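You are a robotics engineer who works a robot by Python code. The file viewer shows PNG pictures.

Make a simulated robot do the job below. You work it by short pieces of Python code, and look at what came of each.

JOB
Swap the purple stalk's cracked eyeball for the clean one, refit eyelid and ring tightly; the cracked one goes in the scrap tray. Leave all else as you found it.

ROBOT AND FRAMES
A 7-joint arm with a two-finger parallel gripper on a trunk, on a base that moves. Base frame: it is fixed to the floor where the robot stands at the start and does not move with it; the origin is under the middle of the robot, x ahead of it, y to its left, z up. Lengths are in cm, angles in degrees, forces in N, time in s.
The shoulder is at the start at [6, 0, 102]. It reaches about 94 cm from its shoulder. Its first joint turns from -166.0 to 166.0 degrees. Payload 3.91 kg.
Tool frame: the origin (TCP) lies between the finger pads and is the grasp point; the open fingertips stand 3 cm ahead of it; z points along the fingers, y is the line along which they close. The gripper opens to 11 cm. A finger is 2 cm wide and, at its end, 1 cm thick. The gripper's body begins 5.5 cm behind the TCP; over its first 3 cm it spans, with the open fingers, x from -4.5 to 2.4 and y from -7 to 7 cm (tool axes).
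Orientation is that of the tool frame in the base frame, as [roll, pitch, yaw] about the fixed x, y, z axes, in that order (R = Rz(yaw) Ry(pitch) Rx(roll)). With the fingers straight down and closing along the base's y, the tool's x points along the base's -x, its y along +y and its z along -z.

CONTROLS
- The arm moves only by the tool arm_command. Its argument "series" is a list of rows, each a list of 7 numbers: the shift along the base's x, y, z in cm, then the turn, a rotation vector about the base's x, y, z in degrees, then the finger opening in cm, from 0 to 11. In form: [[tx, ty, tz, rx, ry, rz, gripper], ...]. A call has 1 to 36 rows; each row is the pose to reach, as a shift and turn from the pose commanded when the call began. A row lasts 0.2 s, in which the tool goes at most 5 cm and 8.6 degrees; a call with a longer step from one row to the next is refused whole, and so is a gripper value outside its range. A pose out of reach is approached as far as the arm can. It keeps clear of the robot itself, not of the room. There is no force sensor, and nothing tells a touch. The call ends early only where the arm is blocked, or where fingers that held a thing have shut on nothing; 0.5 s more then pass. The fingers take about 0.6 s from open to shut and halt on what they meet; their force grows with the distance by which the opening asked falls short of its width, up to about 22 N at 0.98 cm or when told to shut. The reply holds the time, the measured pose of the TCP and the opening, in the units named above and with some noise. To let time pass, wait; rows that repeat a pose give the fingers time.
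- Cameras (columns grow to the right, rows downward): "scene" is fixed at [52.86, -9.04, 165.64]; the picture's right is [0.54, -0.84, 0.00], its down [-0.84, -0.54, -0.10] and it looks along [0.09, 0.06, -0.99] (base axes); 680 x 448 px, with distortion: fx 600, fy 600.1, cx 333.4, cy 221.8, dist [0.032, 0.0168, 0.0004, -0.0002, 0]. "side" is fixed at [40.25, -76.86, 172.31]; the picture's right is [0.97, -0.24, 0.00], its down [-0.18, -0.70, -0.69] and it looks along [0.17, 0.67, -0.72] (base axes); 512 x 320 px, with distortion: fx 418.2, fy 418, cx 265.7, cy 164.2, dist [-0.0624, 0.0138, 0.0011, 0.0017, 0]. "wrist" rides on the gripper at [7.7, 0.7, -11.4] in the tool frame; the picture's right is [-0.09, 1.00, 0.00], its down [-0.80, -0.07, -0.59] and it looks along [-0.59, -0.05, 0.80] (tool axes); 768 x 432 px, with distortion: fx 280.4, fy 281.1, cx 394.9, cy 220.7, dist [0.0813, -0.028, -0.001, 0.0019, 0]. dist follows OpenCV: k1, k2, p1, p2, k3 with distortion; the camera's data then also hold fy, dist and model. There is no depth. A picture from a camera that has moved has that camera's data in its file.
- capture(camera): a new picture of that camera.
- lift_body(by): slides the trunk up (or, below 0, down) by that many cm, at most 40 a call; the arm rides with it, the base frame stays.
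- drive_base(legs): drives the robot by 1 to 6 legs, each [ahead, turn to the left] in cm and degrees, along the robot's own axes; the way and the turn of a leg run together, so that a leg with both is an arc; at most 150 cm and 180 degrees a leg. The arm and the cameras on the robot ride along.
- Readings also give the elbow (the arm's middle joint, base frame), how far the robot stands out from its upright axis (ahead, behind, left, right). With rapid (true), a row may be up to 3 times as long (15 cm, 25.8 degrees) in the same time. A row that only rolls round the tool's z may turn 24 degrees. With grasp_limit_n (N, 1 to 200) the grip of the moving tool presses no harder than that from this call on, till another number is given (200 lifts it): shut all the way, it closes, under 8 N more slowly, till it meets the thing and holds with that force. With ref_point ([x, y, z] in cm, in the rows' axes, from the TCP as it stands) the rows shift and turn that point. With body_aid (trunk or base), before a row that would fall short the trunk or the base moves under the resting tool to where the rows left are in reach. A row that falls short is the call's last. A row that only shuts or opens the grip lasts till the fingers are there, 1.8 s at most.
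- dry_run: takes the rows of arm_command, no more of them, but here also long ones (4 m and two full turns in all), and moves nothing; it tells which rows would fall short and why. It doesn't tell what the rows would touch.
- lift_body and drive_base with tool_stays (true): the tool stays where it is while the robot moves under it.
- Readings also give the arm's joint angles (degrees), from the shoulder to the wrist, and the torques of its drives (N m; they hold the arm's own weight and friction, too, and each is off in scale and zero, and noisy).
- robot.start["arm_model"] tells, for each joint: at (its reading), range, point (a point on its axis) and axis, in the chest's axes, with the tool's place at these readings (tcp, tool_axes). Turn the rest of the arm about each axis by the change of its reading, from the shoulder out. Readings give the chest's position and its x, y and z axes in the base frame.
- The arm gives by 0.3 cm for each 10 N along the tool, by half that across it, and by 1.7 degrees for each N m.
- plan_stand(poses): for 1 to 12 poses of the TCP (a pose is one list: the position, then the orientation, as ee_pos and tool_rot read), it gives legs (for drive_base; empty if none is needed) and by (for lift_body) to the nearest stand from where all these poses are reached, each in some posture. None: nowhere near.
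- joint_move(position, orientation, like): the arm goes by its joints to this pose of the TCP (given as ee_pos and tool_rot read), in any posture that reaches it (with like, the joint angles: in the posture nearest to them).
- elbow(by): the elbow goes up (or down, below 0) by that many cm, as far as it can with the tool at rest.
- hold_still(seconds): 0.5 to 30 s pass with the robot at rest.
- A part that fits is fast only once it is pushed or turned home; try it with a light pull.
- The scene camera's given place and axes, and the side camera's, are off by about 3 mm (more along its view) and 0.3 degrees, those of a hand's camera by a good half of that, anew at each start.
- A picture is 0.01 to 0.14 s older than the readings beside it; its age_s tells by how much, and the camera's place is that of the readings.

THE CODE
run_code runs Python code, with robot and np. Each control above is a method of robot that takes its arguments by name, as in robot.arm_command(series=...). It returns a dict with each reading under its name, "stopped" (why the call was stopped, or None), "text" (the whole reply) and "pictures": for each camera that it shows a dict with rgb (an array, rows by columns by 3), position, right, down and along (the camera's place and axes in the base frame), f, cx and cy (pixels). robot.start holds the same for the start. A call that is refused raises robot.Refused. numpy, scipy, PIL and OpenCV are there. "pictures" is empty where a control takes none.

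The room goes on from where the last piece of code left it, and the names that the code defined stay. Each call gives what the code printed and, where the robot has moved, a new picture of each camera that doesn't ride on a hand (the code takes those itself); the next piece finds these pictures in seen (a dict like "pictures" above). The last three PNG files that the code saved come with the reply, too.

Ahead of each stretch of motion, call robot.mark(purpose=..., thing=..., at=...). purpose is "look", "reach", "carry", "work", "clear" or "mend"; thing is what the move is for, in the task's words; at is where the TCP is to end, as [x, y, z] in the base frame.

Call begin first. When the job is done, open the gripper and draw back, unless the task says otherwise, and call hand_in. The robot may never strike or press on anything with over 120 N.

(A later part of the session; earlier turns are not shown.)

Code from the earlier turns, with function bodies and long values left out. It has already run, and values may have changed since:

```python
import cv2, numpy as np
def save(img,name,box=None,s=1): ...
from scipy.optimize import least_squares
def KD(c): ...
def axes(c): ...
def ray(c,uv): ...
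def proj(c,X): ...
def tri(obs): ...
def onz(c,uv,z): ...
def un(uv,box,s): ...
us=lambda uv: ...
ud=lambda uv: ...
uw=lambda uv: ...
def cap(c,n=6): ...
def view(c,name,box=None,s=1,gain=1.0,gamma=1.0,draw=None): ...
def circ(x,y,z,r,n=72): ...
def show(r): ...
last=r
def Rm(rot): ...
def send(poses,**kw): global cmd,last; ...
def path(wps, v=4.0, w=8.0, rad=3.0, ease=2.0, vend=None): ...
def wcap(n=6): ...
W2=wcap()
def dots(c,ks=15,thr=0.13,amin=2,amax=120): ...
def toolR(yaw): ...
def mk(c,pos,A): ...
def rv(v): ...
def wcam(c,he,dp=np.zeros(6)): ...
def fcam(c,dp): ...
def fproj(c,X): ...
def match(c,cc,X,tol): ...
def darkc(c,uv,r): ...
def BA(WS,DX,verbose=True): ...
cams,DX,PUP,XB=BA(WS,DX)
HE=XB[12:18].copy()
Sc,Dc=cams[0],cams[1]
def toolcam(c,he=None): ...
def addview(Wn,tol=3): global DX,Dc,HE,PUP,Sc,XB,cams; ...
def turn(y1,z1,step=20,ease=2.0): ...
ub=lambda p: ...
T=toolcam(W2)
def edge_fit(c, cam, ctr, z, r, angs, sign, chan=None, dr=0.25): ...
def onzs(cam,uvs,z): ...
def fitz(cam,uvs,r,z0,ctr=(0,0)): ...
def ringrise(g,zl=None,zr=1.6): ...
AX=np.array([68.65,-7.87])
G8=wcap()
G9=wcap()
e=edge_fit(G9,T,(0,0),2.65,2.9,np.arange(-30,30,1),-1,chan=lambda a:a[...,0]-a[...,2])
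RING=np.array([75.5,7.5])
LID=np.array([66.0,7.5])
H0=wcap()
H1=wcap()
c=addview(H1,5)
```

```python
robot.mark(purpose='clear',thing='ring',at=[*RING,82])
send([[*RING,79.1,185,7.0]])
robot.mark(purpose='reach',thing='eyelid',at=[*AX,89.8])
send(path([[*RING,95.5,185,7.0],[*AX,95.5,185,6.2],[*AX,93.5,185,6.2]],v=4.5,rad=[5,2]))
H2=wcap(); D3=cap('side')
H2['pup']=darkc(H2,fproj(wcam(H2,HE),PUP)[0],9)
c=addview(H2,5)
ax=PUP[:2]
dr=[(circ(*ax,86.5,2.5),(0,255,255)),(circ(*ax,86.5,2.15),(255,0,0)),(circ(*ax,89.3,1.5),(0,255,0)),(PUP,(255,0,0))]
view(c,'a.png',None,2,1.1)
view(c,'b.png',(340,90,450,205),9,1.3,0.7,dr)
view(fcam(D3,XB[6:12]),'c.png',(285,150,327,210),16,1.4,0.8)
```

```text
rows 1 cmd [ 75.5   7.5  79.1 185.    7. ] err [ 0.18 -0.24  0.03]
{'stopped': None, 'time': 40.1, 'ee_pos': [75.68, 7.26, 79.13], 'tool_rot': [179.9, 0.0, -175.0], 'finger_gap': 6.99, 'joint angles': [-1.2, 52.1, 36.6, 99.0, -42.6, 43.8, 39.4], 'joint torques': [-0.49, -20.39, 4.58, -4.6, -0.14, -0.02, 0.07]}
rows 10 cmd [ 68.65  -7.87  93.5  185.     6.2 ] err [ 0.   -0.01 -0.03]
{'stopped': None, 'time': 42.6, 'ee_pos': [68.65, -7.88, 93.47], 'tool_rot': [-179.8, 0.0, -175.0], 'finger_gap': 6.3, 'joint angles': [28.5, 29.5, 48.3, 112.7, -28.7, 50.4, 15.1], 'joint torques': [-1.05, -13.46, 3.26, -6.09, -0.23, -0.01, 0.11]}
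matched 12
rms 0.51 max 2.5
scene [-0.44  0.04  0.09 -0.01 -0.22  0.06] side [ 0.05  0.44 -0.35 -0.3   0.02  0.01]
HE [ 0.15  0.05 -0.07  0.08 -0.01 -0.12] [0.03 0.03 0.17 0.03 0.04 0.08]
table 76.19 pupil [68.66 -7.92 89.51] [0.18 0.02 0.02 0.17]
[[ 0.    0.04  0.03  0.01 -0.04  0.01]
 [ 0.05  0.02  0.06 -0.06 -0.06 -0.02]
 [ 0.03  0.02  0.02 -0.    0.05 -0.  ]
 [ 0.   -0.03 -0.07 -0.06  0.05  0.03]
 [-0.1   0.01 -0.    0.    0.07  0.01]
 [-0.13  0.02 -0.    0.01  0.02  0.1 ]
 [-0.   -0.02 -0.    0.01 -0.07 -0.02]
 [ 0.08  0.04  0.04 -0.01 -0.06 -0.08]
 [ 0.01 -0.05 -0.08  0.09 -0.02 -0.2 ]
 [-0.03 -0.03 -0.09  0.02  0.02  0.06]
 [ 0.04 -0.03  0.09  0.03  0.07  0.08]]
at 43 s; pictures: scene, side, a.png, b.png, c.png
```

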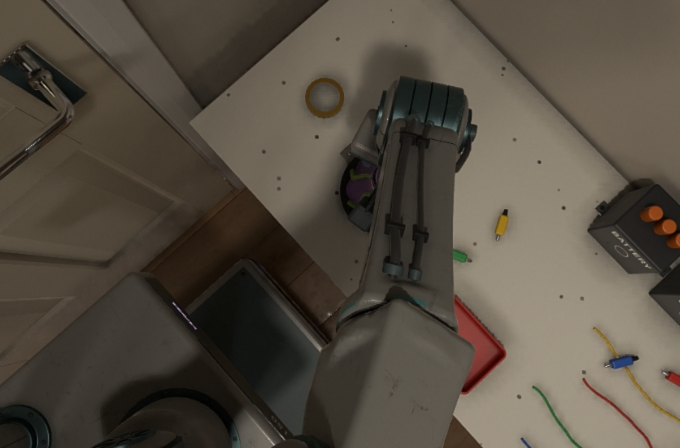

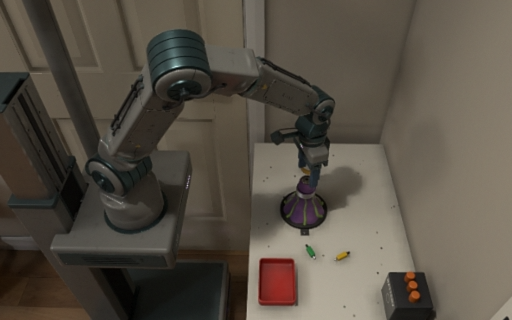

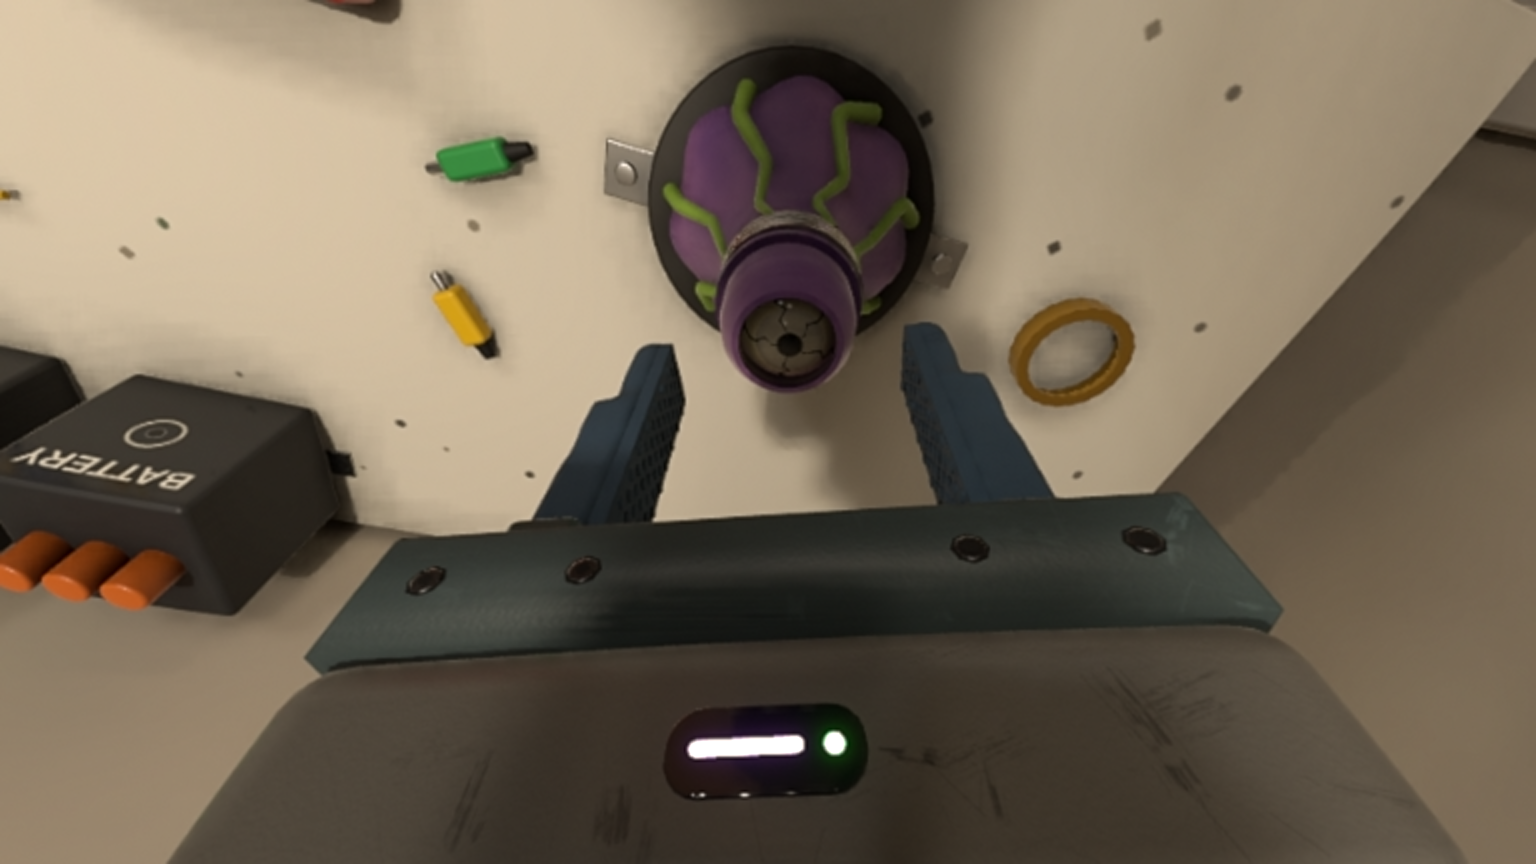

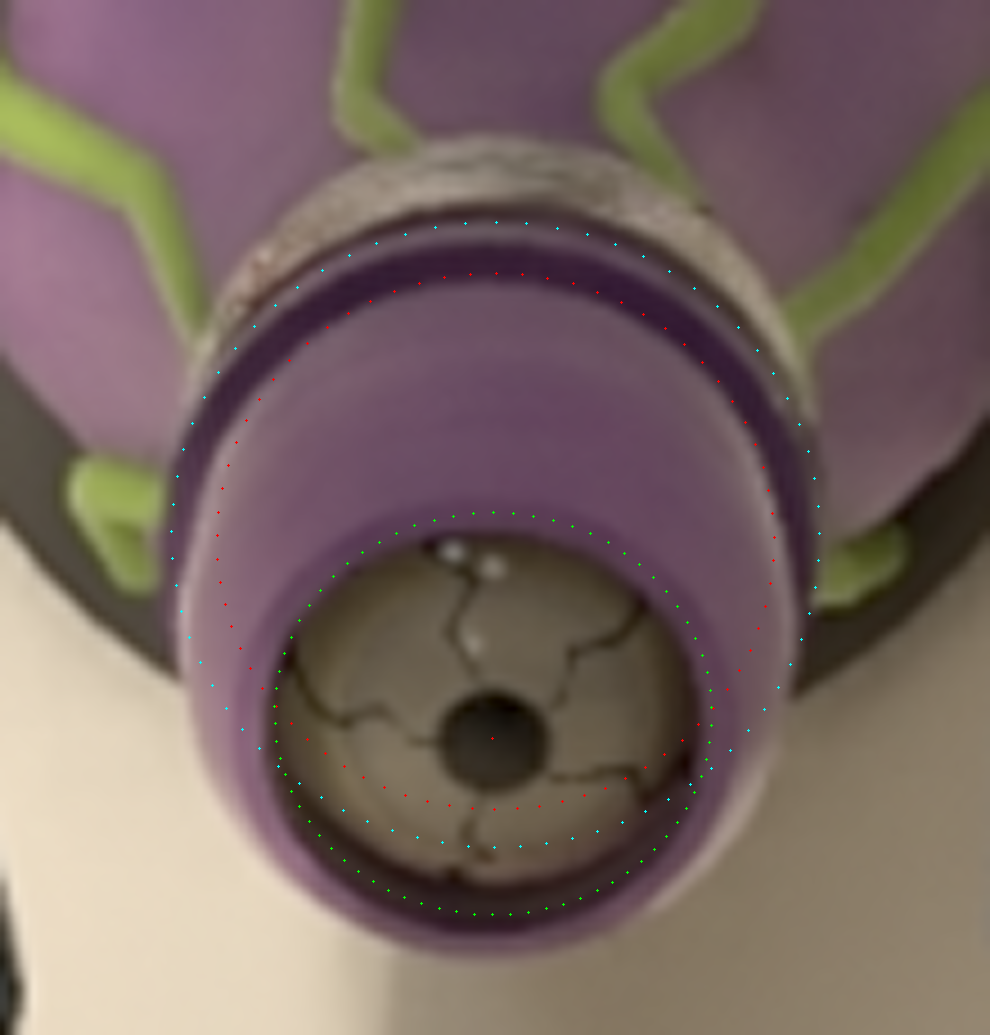

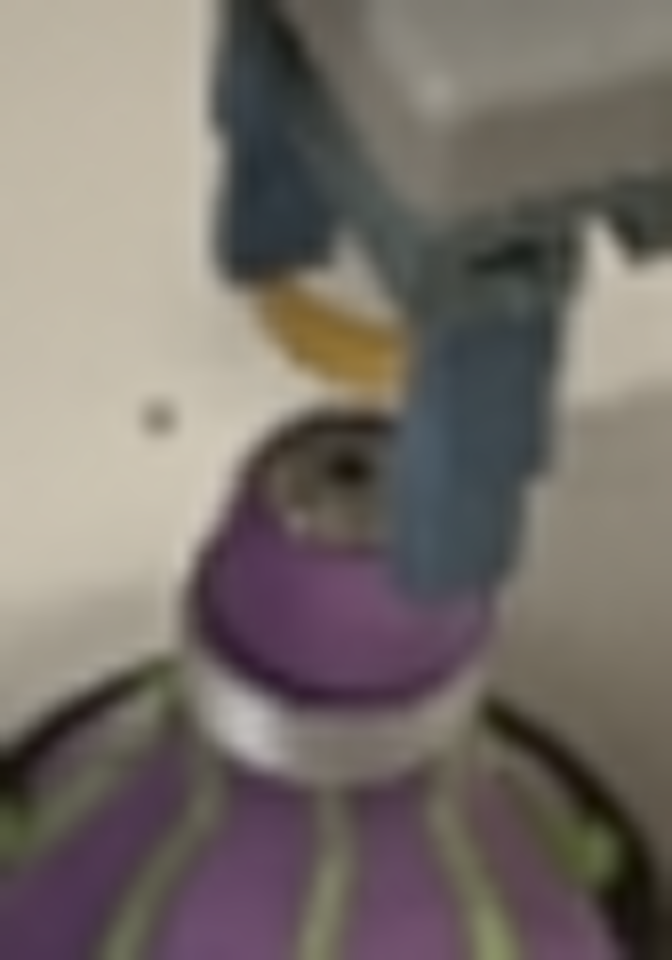

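```python
def fitc(cam,uvs,z,c0,r=None):
    X=onzs(cam,uvs,z)[:,:2]
    s=least_squares(lambda p:np.linalg.norm(X-p[:2],axis=1)-(p[2] if r is None else r),[*c0,2.0],loss='soft_l1',f_scale=.02); return s.x.round(3),np.median(np.abs(s.fun)).round(3),len(X)
purple=lambda a:a[...,2]+a[...,0]-a[...,1]
e=edge_fit(H2,c,(68.78,-7.96),89.3,1.5,np.arange(0,360,5),1,chan=purple); print('lid rim',fitc(c,e,89.3,PUP[:2]))
T=toolcam(W2)
robot.mark(purpose='reach',thing='eyelid',at=[68.74,-7.87,89.85])
send(path([[68.74,-7.87,89.85,185,5.8]],v=2))
send([[68.74,-7.87,89.85,185,0]],grasp_limit_n=14)
H3=wcap()
view(H3,'a.png',(300,90,500,260),6,1.3,0.7)
if 4.0<last['finger_gap']<4.7:
    robot.mark(purpose='carry',thing='eyelid',at=[*LID,79.6])
    send(path([[68.68,-7.87,94.0,185,0]],v=1.6))
    H4=wcap()
    view(H4,'b.png',(300,90,500,260),6,1.3,0.7)
    view(cap('side'),'c.png',(280,150,335,215),14,1.4,0.8)
```

```text
lid rim (array([68.808, -7.986,  1.531]), np.float64(0.008), 72)
rows 4 cmd [ 68.74  -7.87  89.85 185.     5.8 ] err [-0.03 -0.16  0.15]
{'stopped': None, 'time': 44.0, 'ee_pos': [68.71, -8.03, 90.0], 'tool_rot': [-179.8, -0.1, -175.0], 'finger_gap': 5.68, 'joint angles': [26.4, 33.5, 45.9, 114.0, -33.3, 46.5, 18.7], 'joint torques': [-0.44, -15.16, 3.54, -5.21, -0.14, 0.05, 0.06]}
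rows 1 cmd [ 68.74  -7.87  89.85 185.     0.  ] err [-0.01 -0.15  0.14]
{'stopped': None, 'time': 45.0, 'ee_pos': [68.73, -8.02, 89.99], 'tool_rot': [-179.8, -0.1, -175.1], 'finger_gap': 4.44, 'joint angles': [26.4, 33.5, 45.9, 114.0, -33.3, 46.5, 18.8], 'joint torques': [-0.4, -15.06, 3.66, -5.58, -0.16, 0.05, 0.07]}
rows 5 cmd [ 68.68  -7.87  94.   185.     0.  ] err [-0.02 -0.05  0.15]
{'stopped': None, 'time': 46.5, 'ee_pos': [68.66, -7.92, 94.15], 'tool_rot': [-179.7, -0.1, -175.1], 'finger_gap': 4.44, 'joint angles': [29.0, 29.4, 49.1, 112.2, -28.6, 51.3, 15.0], 'joint torques': [0.08, -13.61, 3.81, -6.45, -0.01, 0.17, 0.01]}
at 46 s; pictures: scene, side, a.png, b.png, c.png
```

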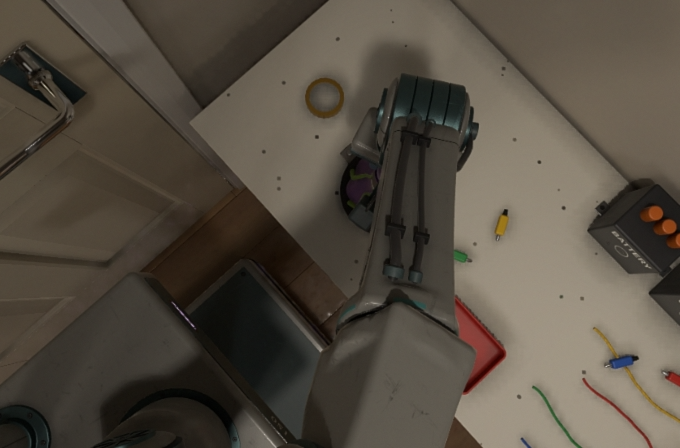

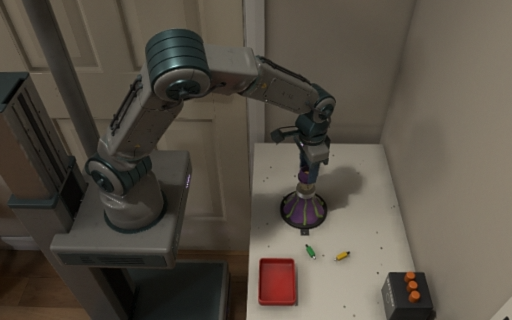

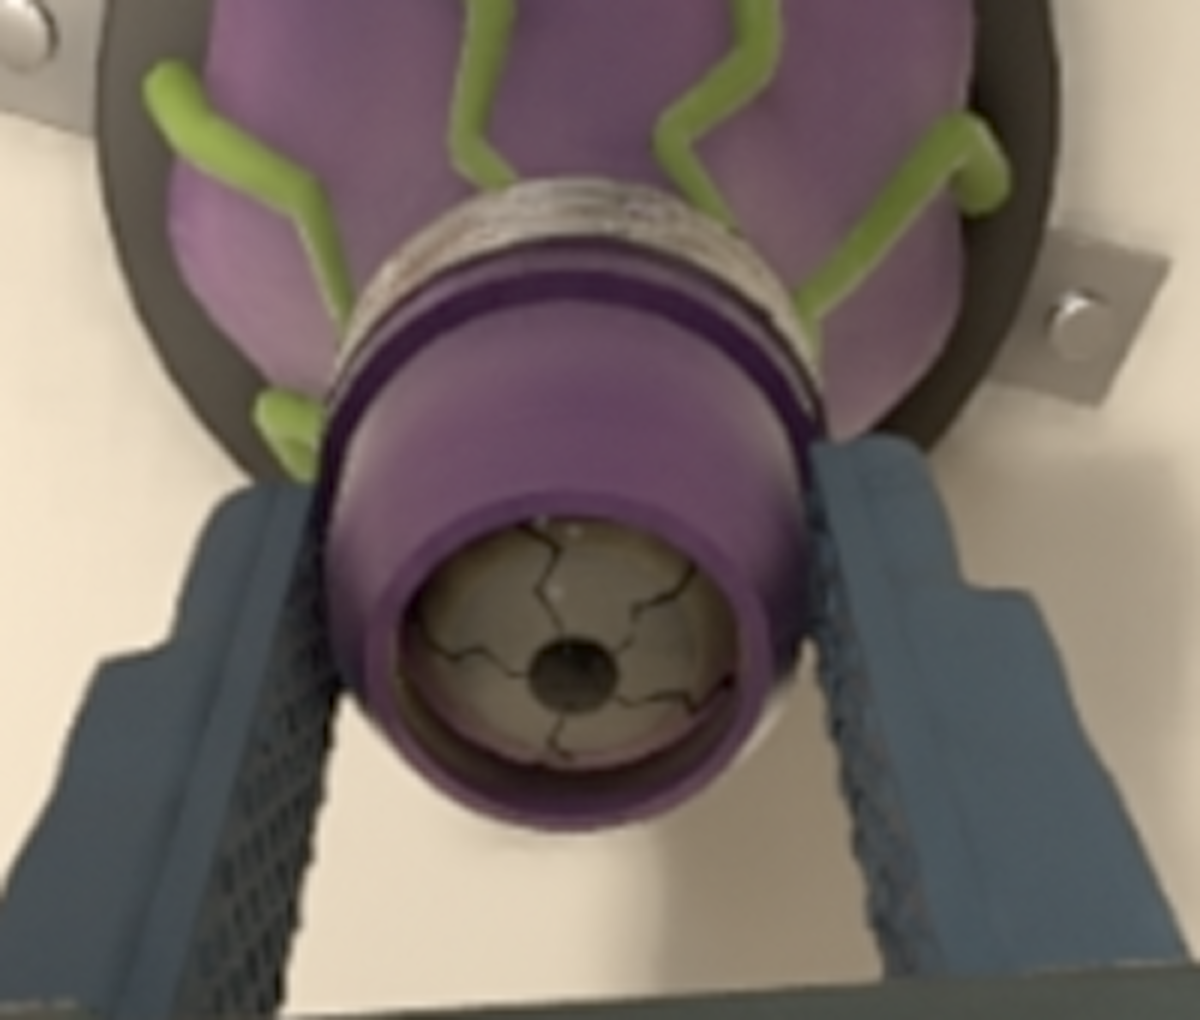

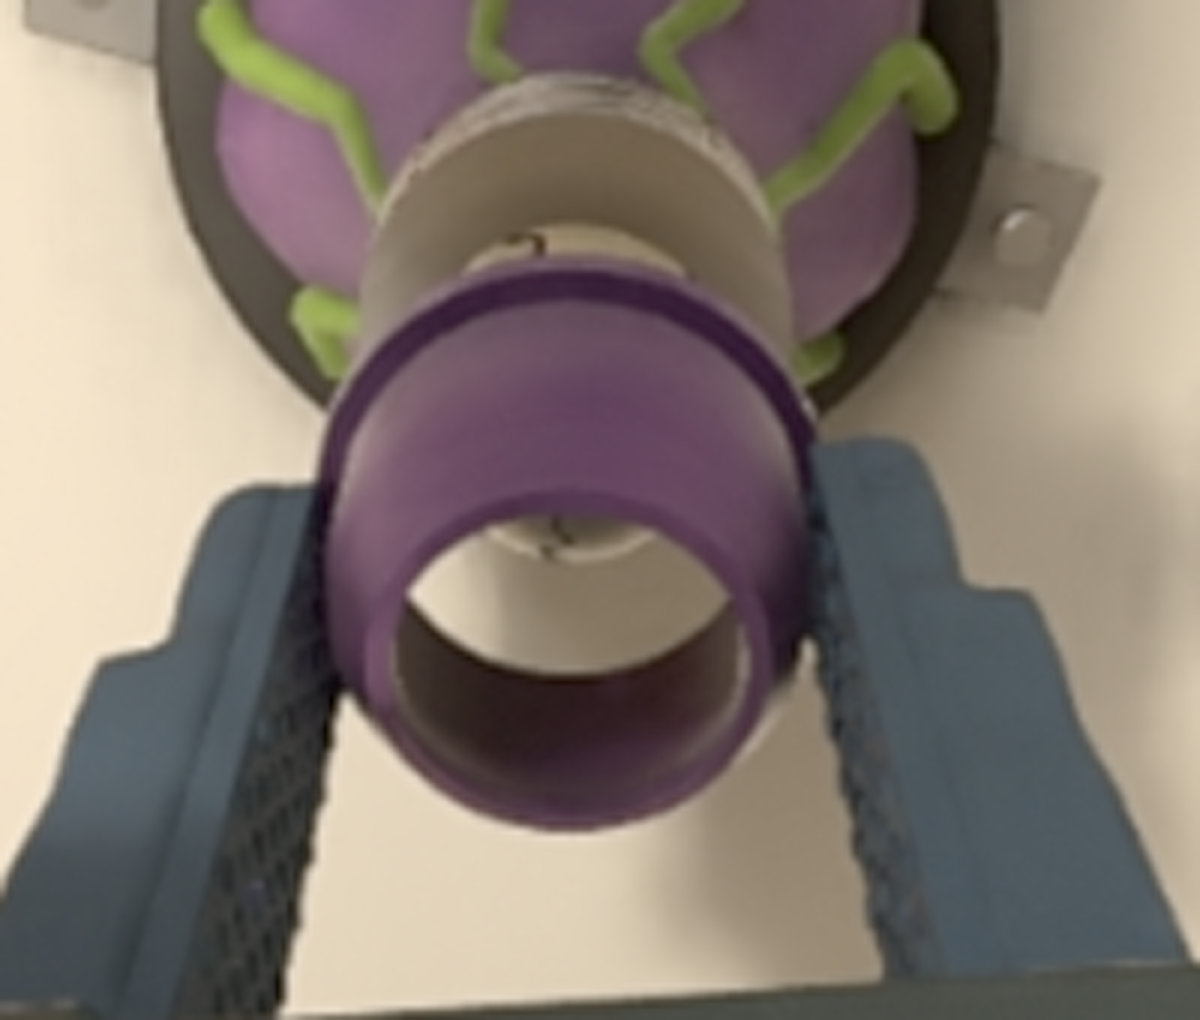

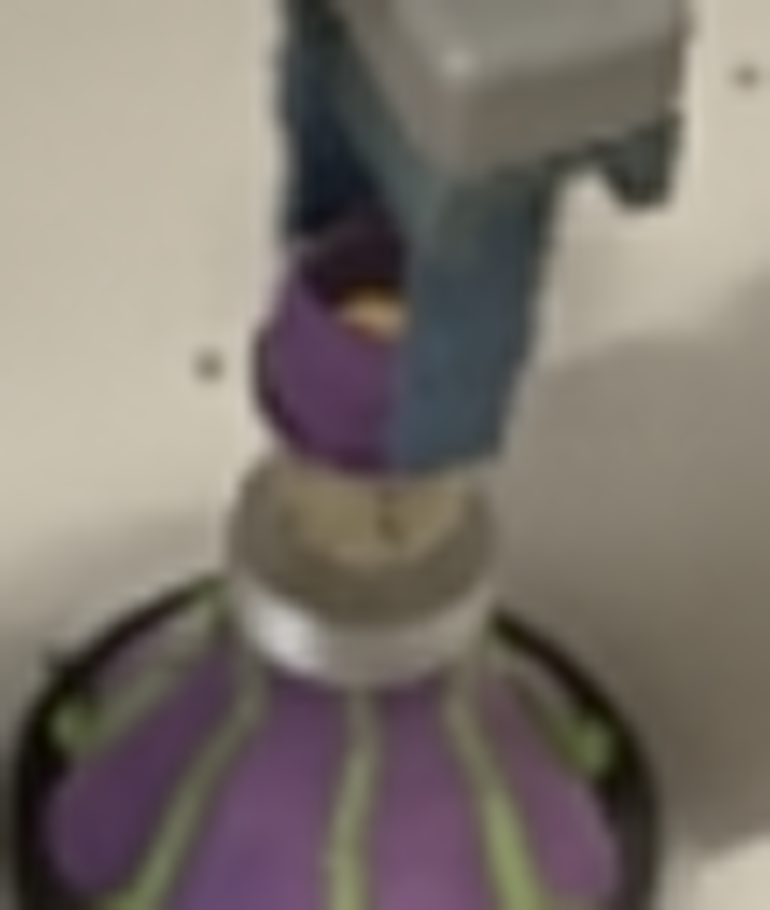

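```python
import io,contextlib
def addq(Wn,tol=5):
    with contextlib.redirect_stdout(io.StringIO()): c=addview(Wn,tol)
    print('n',len(Wn['m'][0]),'tool',c['tool'][0].round(2),'table',XB[18].round(2),'pupil',PUP.round(2),'HE',HE.round(2)); return c
c=addq(H4)
u6=lambda p:un(p,(300,90),6)
pts=[u6(p) for p in [(360,300),(372,240),(410,176),(480,125),(572,108),(660,122),(730,168),(775,230),(794,300)]]
for z in [86.0,86.2,86.4,86.6]: print(z,fitc(c,pts,z,PUP[:2]))
```

```text
n 12 tool [68.73 -7.92 94.09] table 76.2 pupil [68.65 -7.93 89.52] HE [ 0.14  0.04 -0.07  0.07 -0.01 -0.13]
86.0 (array([68.687, -7.889,  2.633]), np.float64(0.006), 9)
86.2 (array([68.608, -7.889,  2.607]), np.float64(0.006), 9)
86.4 (array([68.528, -7.888,  2.58 ]), np.float64(0.006), 9)
86.6 (array([68.449, -7.888,  2.553]), np.float64(0.006), 9)
at 46 s; pictures: none, as the robot has not moved
```

```python
robot.mark(purpose='carry',thing='eyelid',at=[*LID,79.92])
send(path([[*LID,94.0,185,0],[*LID,79.92,185,0]],v=4,rad=6,vend=4))
H5=wcap(); c=addq(H5)
view(H5,'b.png',(300,90,500,260),6,1.3,0.7)
```

```text
rows 10 cmd [ 66.     7.5   79.92 185.     0.  ] err [ 0.06 -0.07  0.05]
{'stopped': None, 'time': 48.9, 'ee_pos': [66.06, 7.43, 79.97], 'tool_rot': [-179.8, -0.1, -175.1], 'finger_gap': 4.44, 'joint angles': [-1.5, 42.0, 35.0, 118.4, -44.4, 33.5, 48.4], 'joint torques': [-0.14, -16.71, 3.1, -4.11, -0.24, 0.06, 0.06]}
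n 1 tool [66.08  7.45 79.97] table 76.21 pupil [68.65 -7.93 89.53] HE [ 0.13  0.04 -0.07  0.07 -0.01 -0.15]
at 49 s; pictures: scene, side, b.png
```

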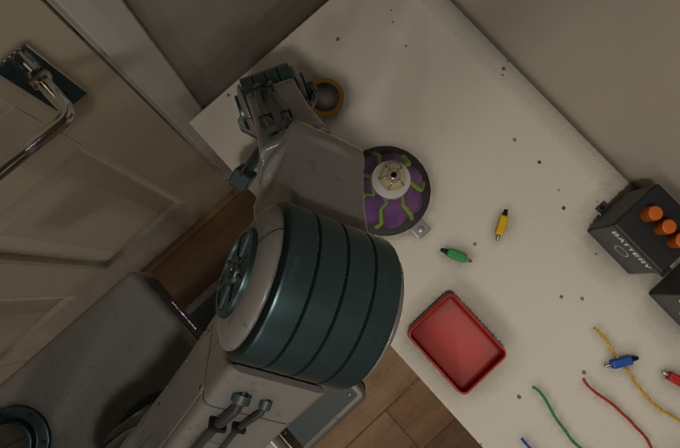

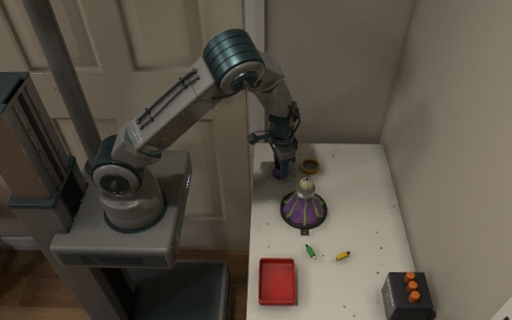

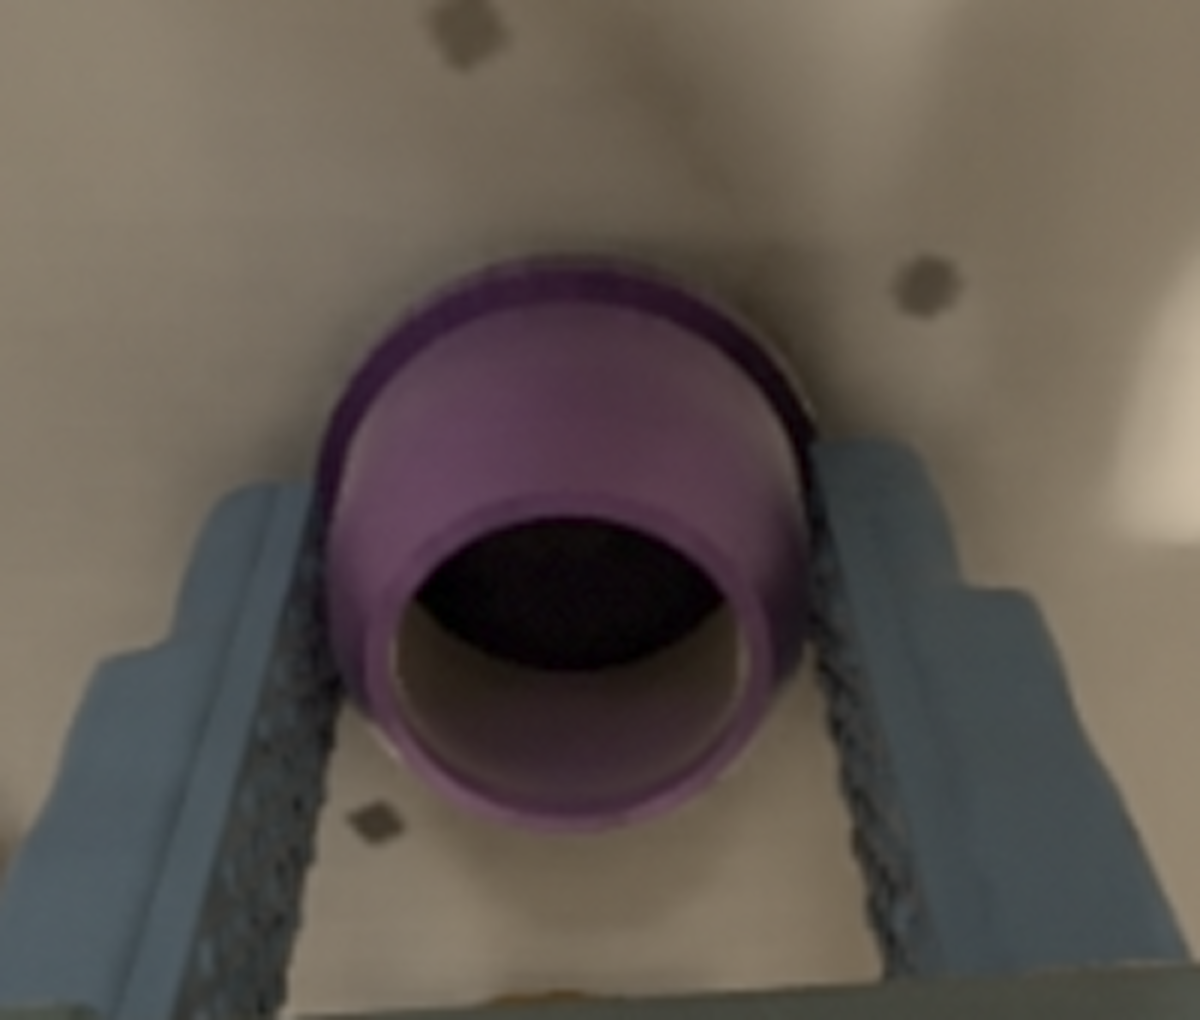

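```python
S4=cap('scene');D4=cap('side')
robot.mark(purpose='clear',thing='eyelid',at=[*LID,84])
send([[*LID,79.92,185,5.8]])
H6=wcap()
robot.mark(purpose='reach',thing='cracked eyeball',at=[*AX,89.55])
AX=np.array([68.63,-7.85])
send(path([[*LID,95.5,185,5.8],[*AX,95.5,175,5.2],[*AX,93.5,175,5.2]],v=4.5,rad=[5,2]))
H7=wcap()
H7['pup']=darkc(H7,fproj(wcam(H7,HE),PUP)[0],9)
c=addq(H7)
view(c,'a.png',None,2,1.1)
view(c,'b.png',(340,90,450,205),9,1.3,0.7,[(circ(*PUP[:2],86.1,2.62),(0,255,255))])
view(D4,'c.png',(270,150,335,215),14,1.4,0.8)
```

```text
rows 1 cmd [ 66.     7.5   79.92 185.     5.8 ] err [ 0.07 -0.08  0.03]
{'stopped': None, 'time': 49.4, 'ee_pos': [66.07, 7.42, 79.95], 'tool_rot': [-179.7, -0.1, -175.1], 'finger_gap': 5.85, 'joint angles': [-1.6, 42.0, 35.0, 118.4, -44.4, 33.5, 48.4], 'joint torques': [-0.61, -16.97, 3.48, -4.31, -0.13, 0.09, 0.04]}
rows 9 cmd [ 68.63  -7.85  93.5  175.     5.2 ] err [ 0.09 -0.06  0.08]
{'stopped': None, 'time': 51.7, 'ee_pos': [68.72, -7.91, 93.58], 'tool_rot': [179.9, 0.0, 175.0], 'finger_gap': 5.26, 'joint angles': [27.1, 28.8, 46.3, 112.6, -27.0, 49.9, 23.5], 'joint torques': [-0.58, -13.85, 3.0, -6.23, -0.21, 0.03, 0.1]}
n 9 tool [68.7  -7.97 93.62] table 76.21 pupil [68.65 -7.92 89.52] HE [ 0.13  0.03 -0.08  0.07 -0.01 -0.16]
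at 52 s; pictures: scene, side, a.png, b.png, c.png
```

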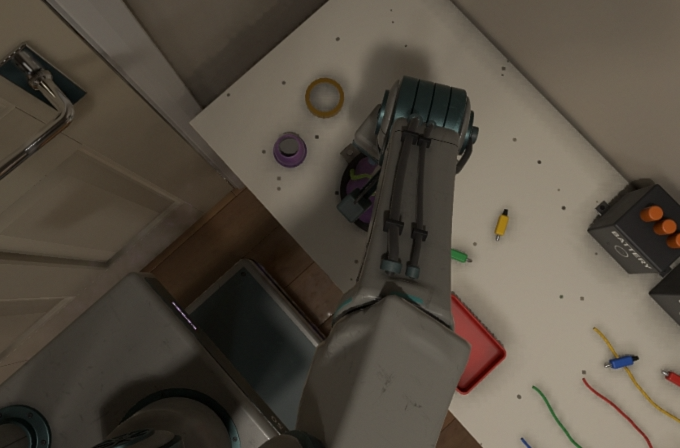

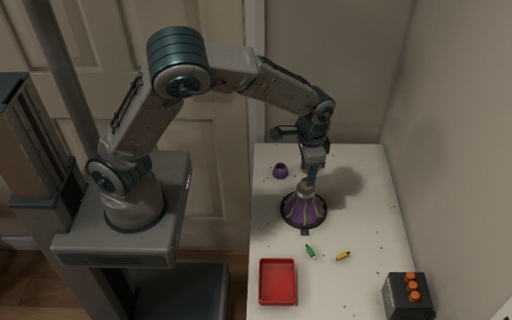

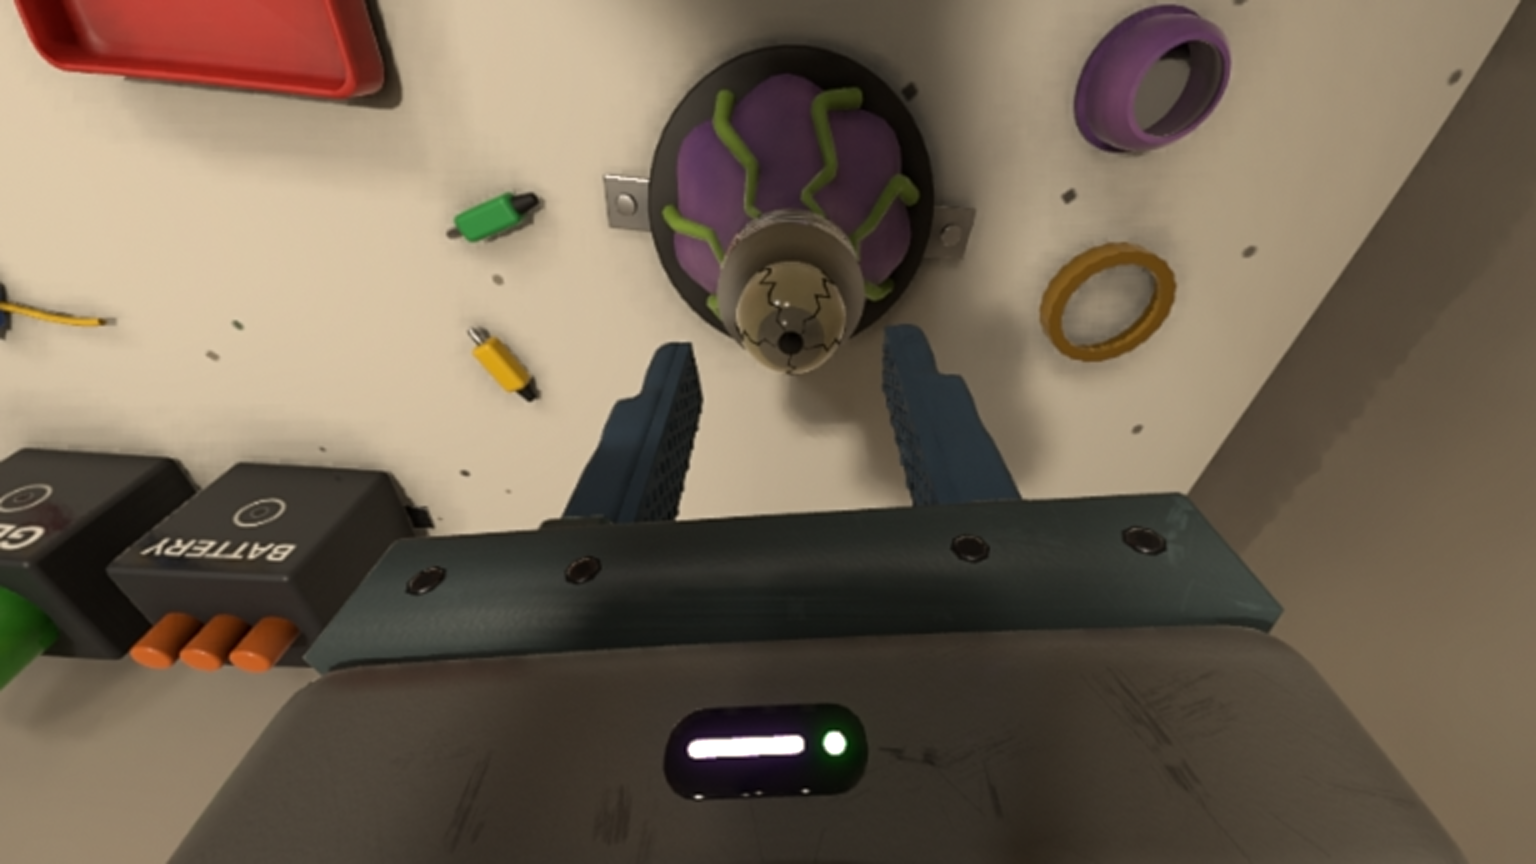

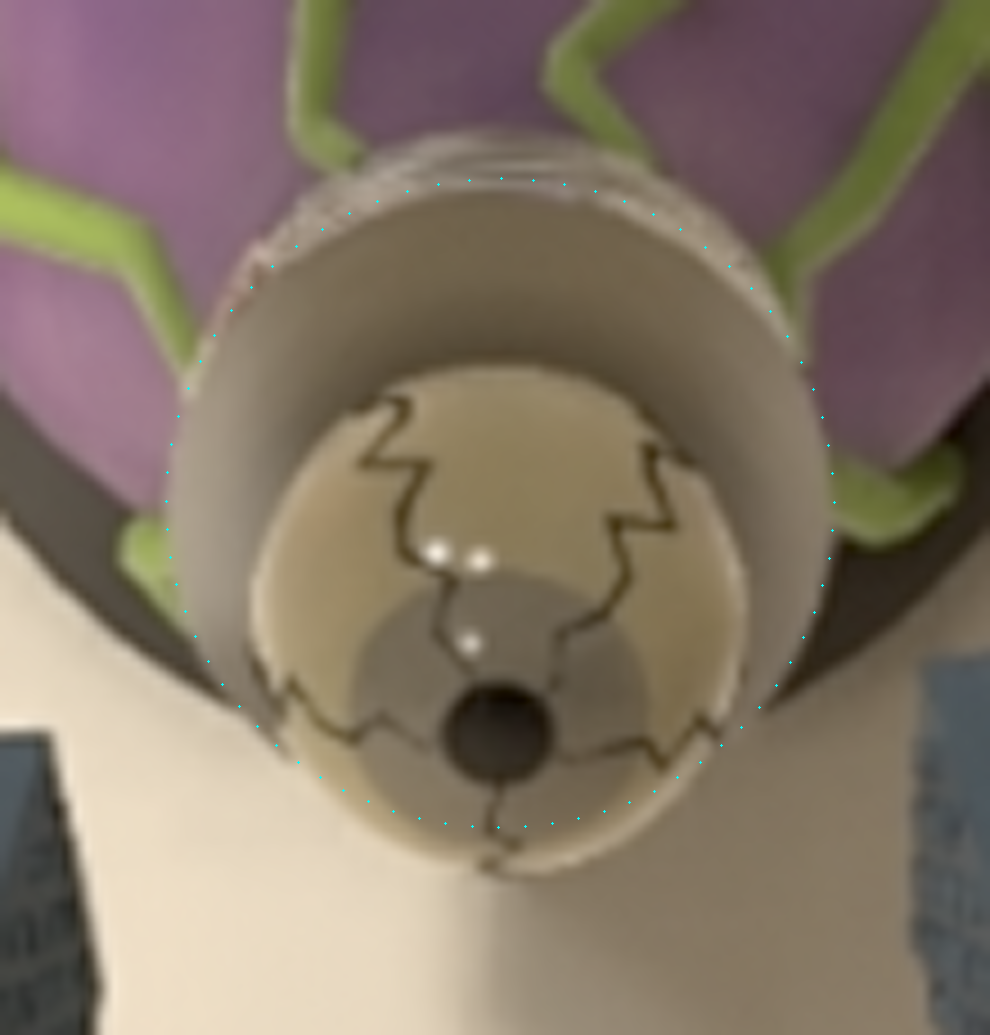

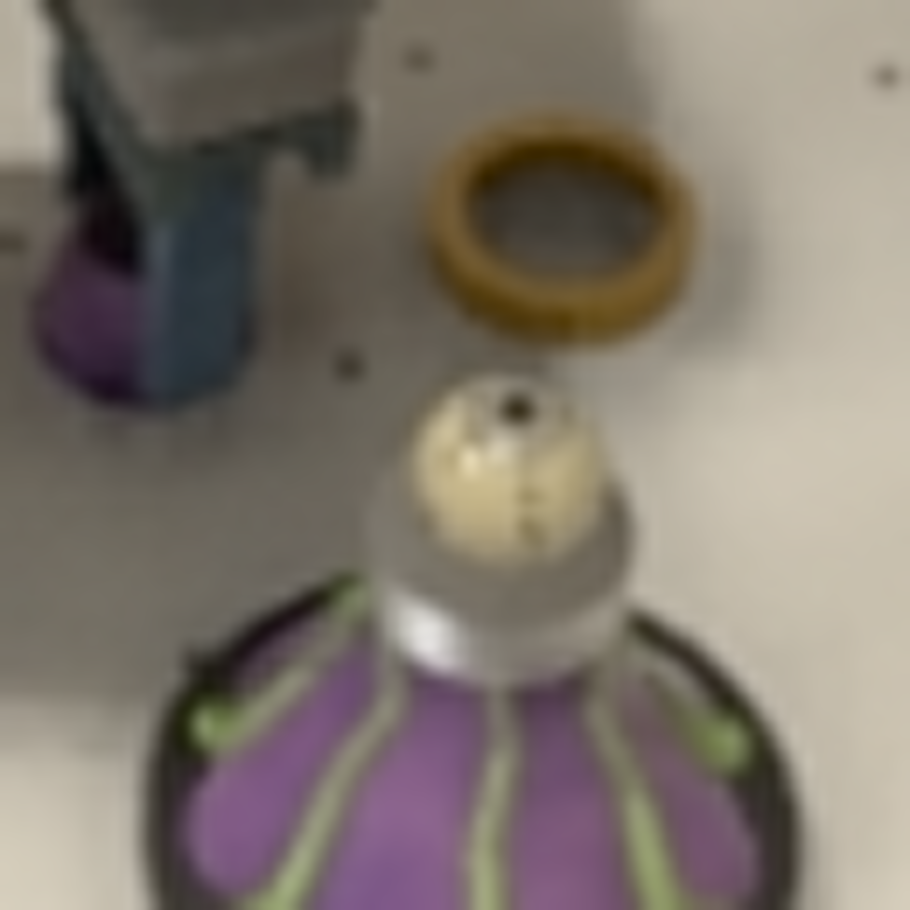

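```python
def cone(cam,uvs):
    d=np.array([ray(cam,p)[1] for p in uvs]); a=np.linalg.lstsq(d,np.ones(len(d)),rcond=None)[0]
    s=least_squares(lambda a:np.arccos(np.clip(d@a/np.linalg.norm(a),-1,1))-np.arccos(min(1,1/np.linalg.norm(a))),a,loss='soft_l1',f_scale=.001); a=s.x
    return a/np.linalg.norm(a),np.arccos(1/np.linalg.norm(a))
u9=lambda p:un(p,(340,90),9)
a,al=cone(c,[u9(p) for p in [(500,364),(250,612),(747,615),(500,876),(322,437),(680,440),(325,797),(675,797)]])
o=c['position']; t=np.dot(PUP[:2]-o[:2],a[:2])/np.dot(a[:2],a[:2]); print('ball',o+a*t,'r',t*np.sin(al))
robot.mark(purpose='reach',thing='cracked eyeball',at=[*AX,89.55])
AX=np.array([68.60,-7.83])
send(path([[*AX,89.55,175,4.8]],v=2))
E0=wcap()
send([[*AX,89.55,175,0]],grasp_limit_n=200)
E1=wcap()
view(E1,'a.png',(300,90,500,260),6,1.3,0.7)
robot.mark(purpose='work',thing='cracked eyeball (pull it out)',at=[*AX,92.5])
send([[*AX,89.55+dz,175,0] for dz in [.2,.5,.9,1.4]])
E2=wcap()
view(E2,'b.png',(300,90,500,260),6,1.3,0.7)
view(cap('side'),'c.png',(280,150,335,215),14,1.4,0.8)
```

```text
ball [68.6459706  -7.92296562 87.84865702] r 1.8097276676203622
rows 4 cmd [ 68.6   -7.83  89.55 175.     4.8 ] err [ 0.06 -0.21  0.07]
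{'stopped': None, 'time': 52.8, 'ee_pos': [68.66, -8.04, 89.62], 'tool_rot': [-180.0, -0.1, 174.9], 'finger_gap': 4.95, 'joint angles': [24.9, 32.8, 43.7, 114.4, -31.8, 45.3, 27.5], 'joint torques': [-0.32, -15.1, 3.4, -5.72, -0.08, -0.04, -0.02]}
rows 1 cmd [ 68.6   -7.83  89.55 175.     0.  ] err [ 0.08 -0.19  0.06]
{'stopped': None, 'time': 53.6, 'ee_pos': [68.68, -8.02, 89.61], 'tool_rot': [-180.0, -0.1, 174.9], 'finger_gap': 3.38, 'joint angles': [24.9, 32.8, 43.7, 114.4, -31.8, 45.3, 27.5], 'joint torques': [-0.56, -14.93, 3.57, -5.53, -0.12, 0.08, 0.08]}
rows 4 cmd [ 68.6   -7.83  90.95 175.     0.  ] err [ 0.07 -0.17  0.27]
{'stopped': None, 'time': 54.8, 'ee_pos': [68.67, -8.0, 91.22], 'tool_rot': [-180.0, 0.0, 174.9], 'finger_gap': 3.38, 'joint angles': [25.9, 31.3, 44.9, 114.0, -30.1, 46.9, 26.1], 'joint torques': [-0.53, -14.06, 3.36, -5.59, -0.21, 0.0, 0.08]}
at 55 s; pictures: scene, side, a.png, b.png, c.png
```

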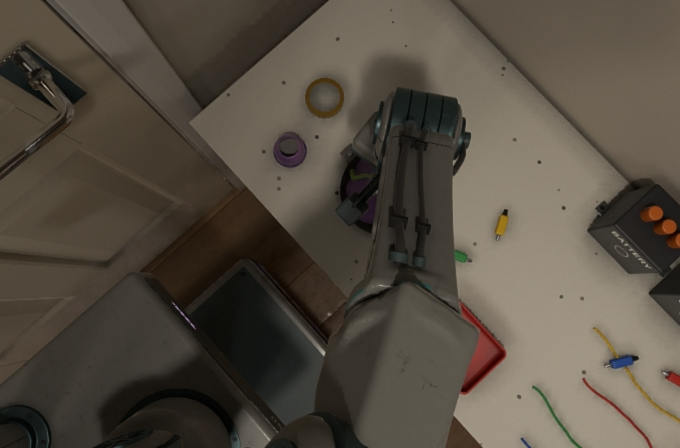

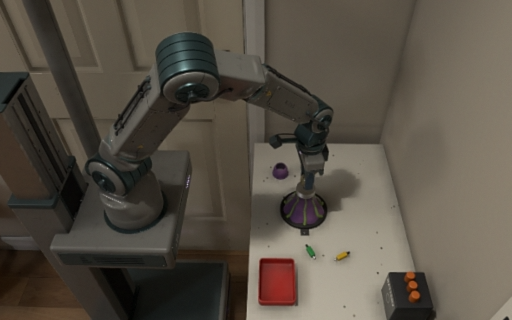

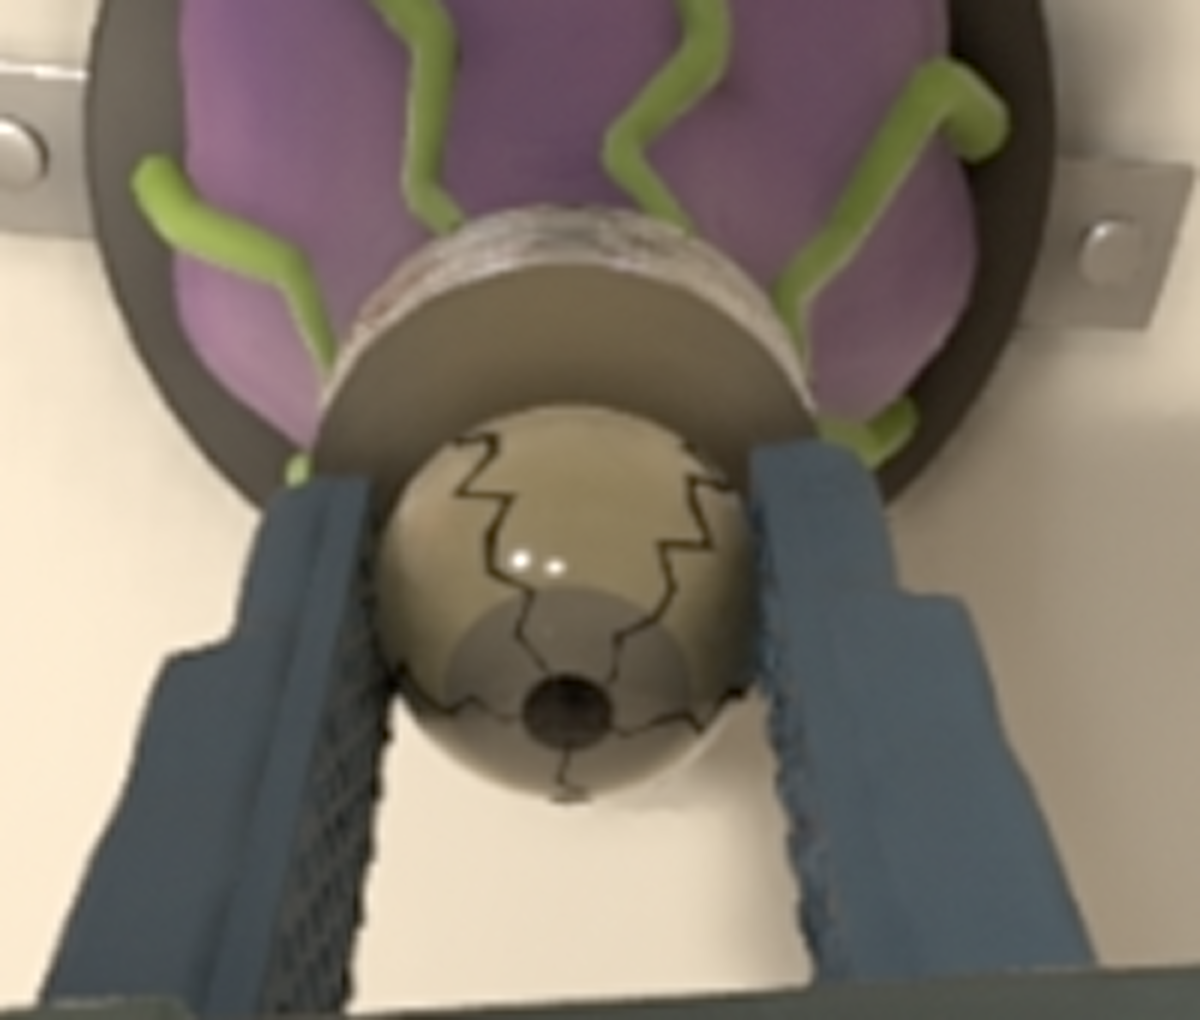

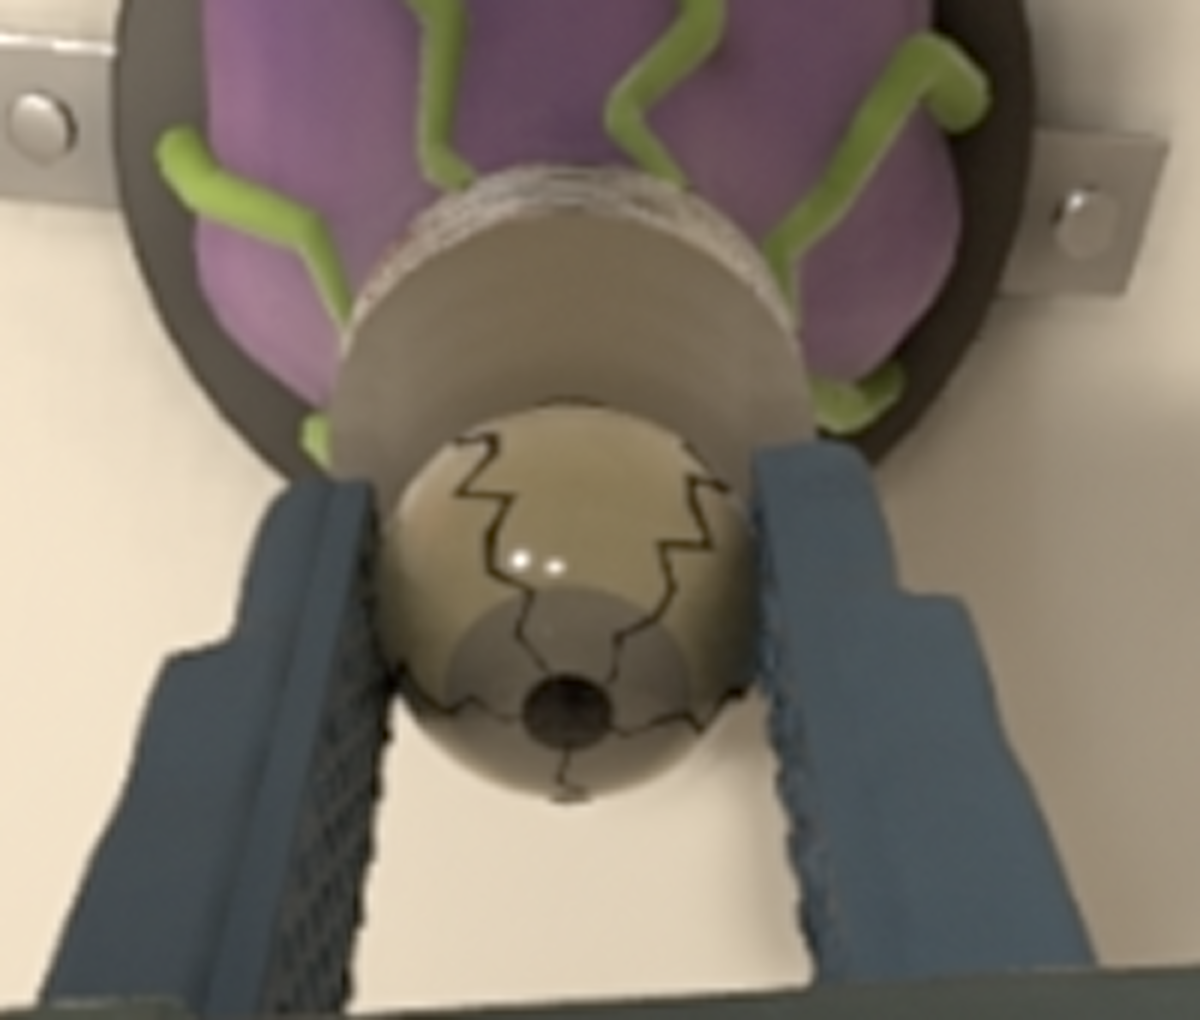

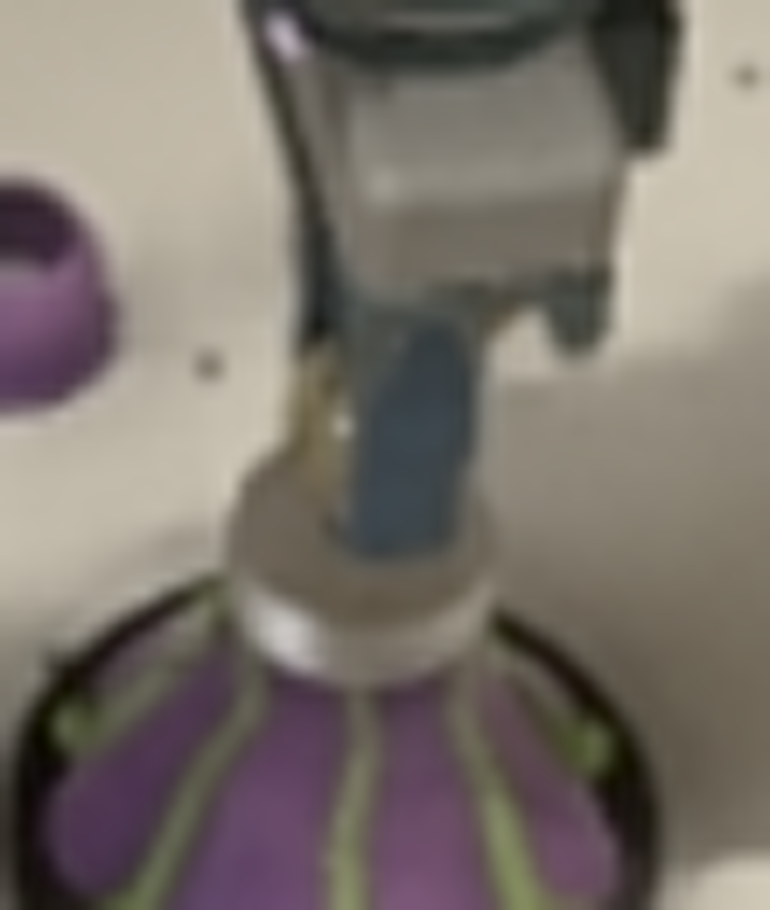

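```python
cs=[(897,583),(1013,708),(928,790),(813,666)]; cd=[(884,775),(888,905),(776,903),(778,774)]
for p,q in zip(cs,cd): print(tri([(Sc,un(p,(0,0),2)),(Dc,un(q,(0,0),3))]))
TR=np.mean([onz(Sc,un(p,(0,0),2),78.4) for p in cs],0)[:2]; print(TR)
robot.mark(purpose='carry',thing='cracked eyeball',at=[*TR,82])
send(path([[*AX,94.8,175,0]],v=2))
E3=wcap(); c=addq(E3)
view(E3,'b.png',(330,80,460,220),7,1.3,0.7)
D5=cap('side'); view(D5,'c.png',(280,150,335,215),14,1.4,0.8)
```

```text
(array([ 61.03, -23.61,  78.22]), [0.19, 0.19])
(array([ 57.92, -35.08,  78.48]), [0.16, 0.16])
(array([ 49.59, -32.88,  78.65]), [0.05, 0.05])
(array([ 52.48, -21.54,  78.56]), [0.05, 0.05])
[ 55.1825 -28.2825]
rows 4 cmd [ 68.6   -7.83  94.8  175.     0.  ] err [ 0.13 -0.13  0.01]
{'stopped': None, 'time': 55.9, 'ee_pos': [68.73, -7.96, 94.81], 'tool_rot': [-180.0, 0.0, 174.9], 'finger_gap': 3.38, 'joint angles': [28.1, 27.7, 47.5, 111.9, -25.8, 51.6, 22.7], 'joint torques': [-0.19, -14.11, 3.39, -6.59, -0.05, 0.12, 0.04]}
n 10 tool [68.71 -7.89 94.91] table 76.2 pupil [68.65 -7.93 89.52] HE [ 0.14  0.04 -0.08  0.07 -0.01 -0.16]
at 56 s; pictures: scene, side, b.png, c.png
```

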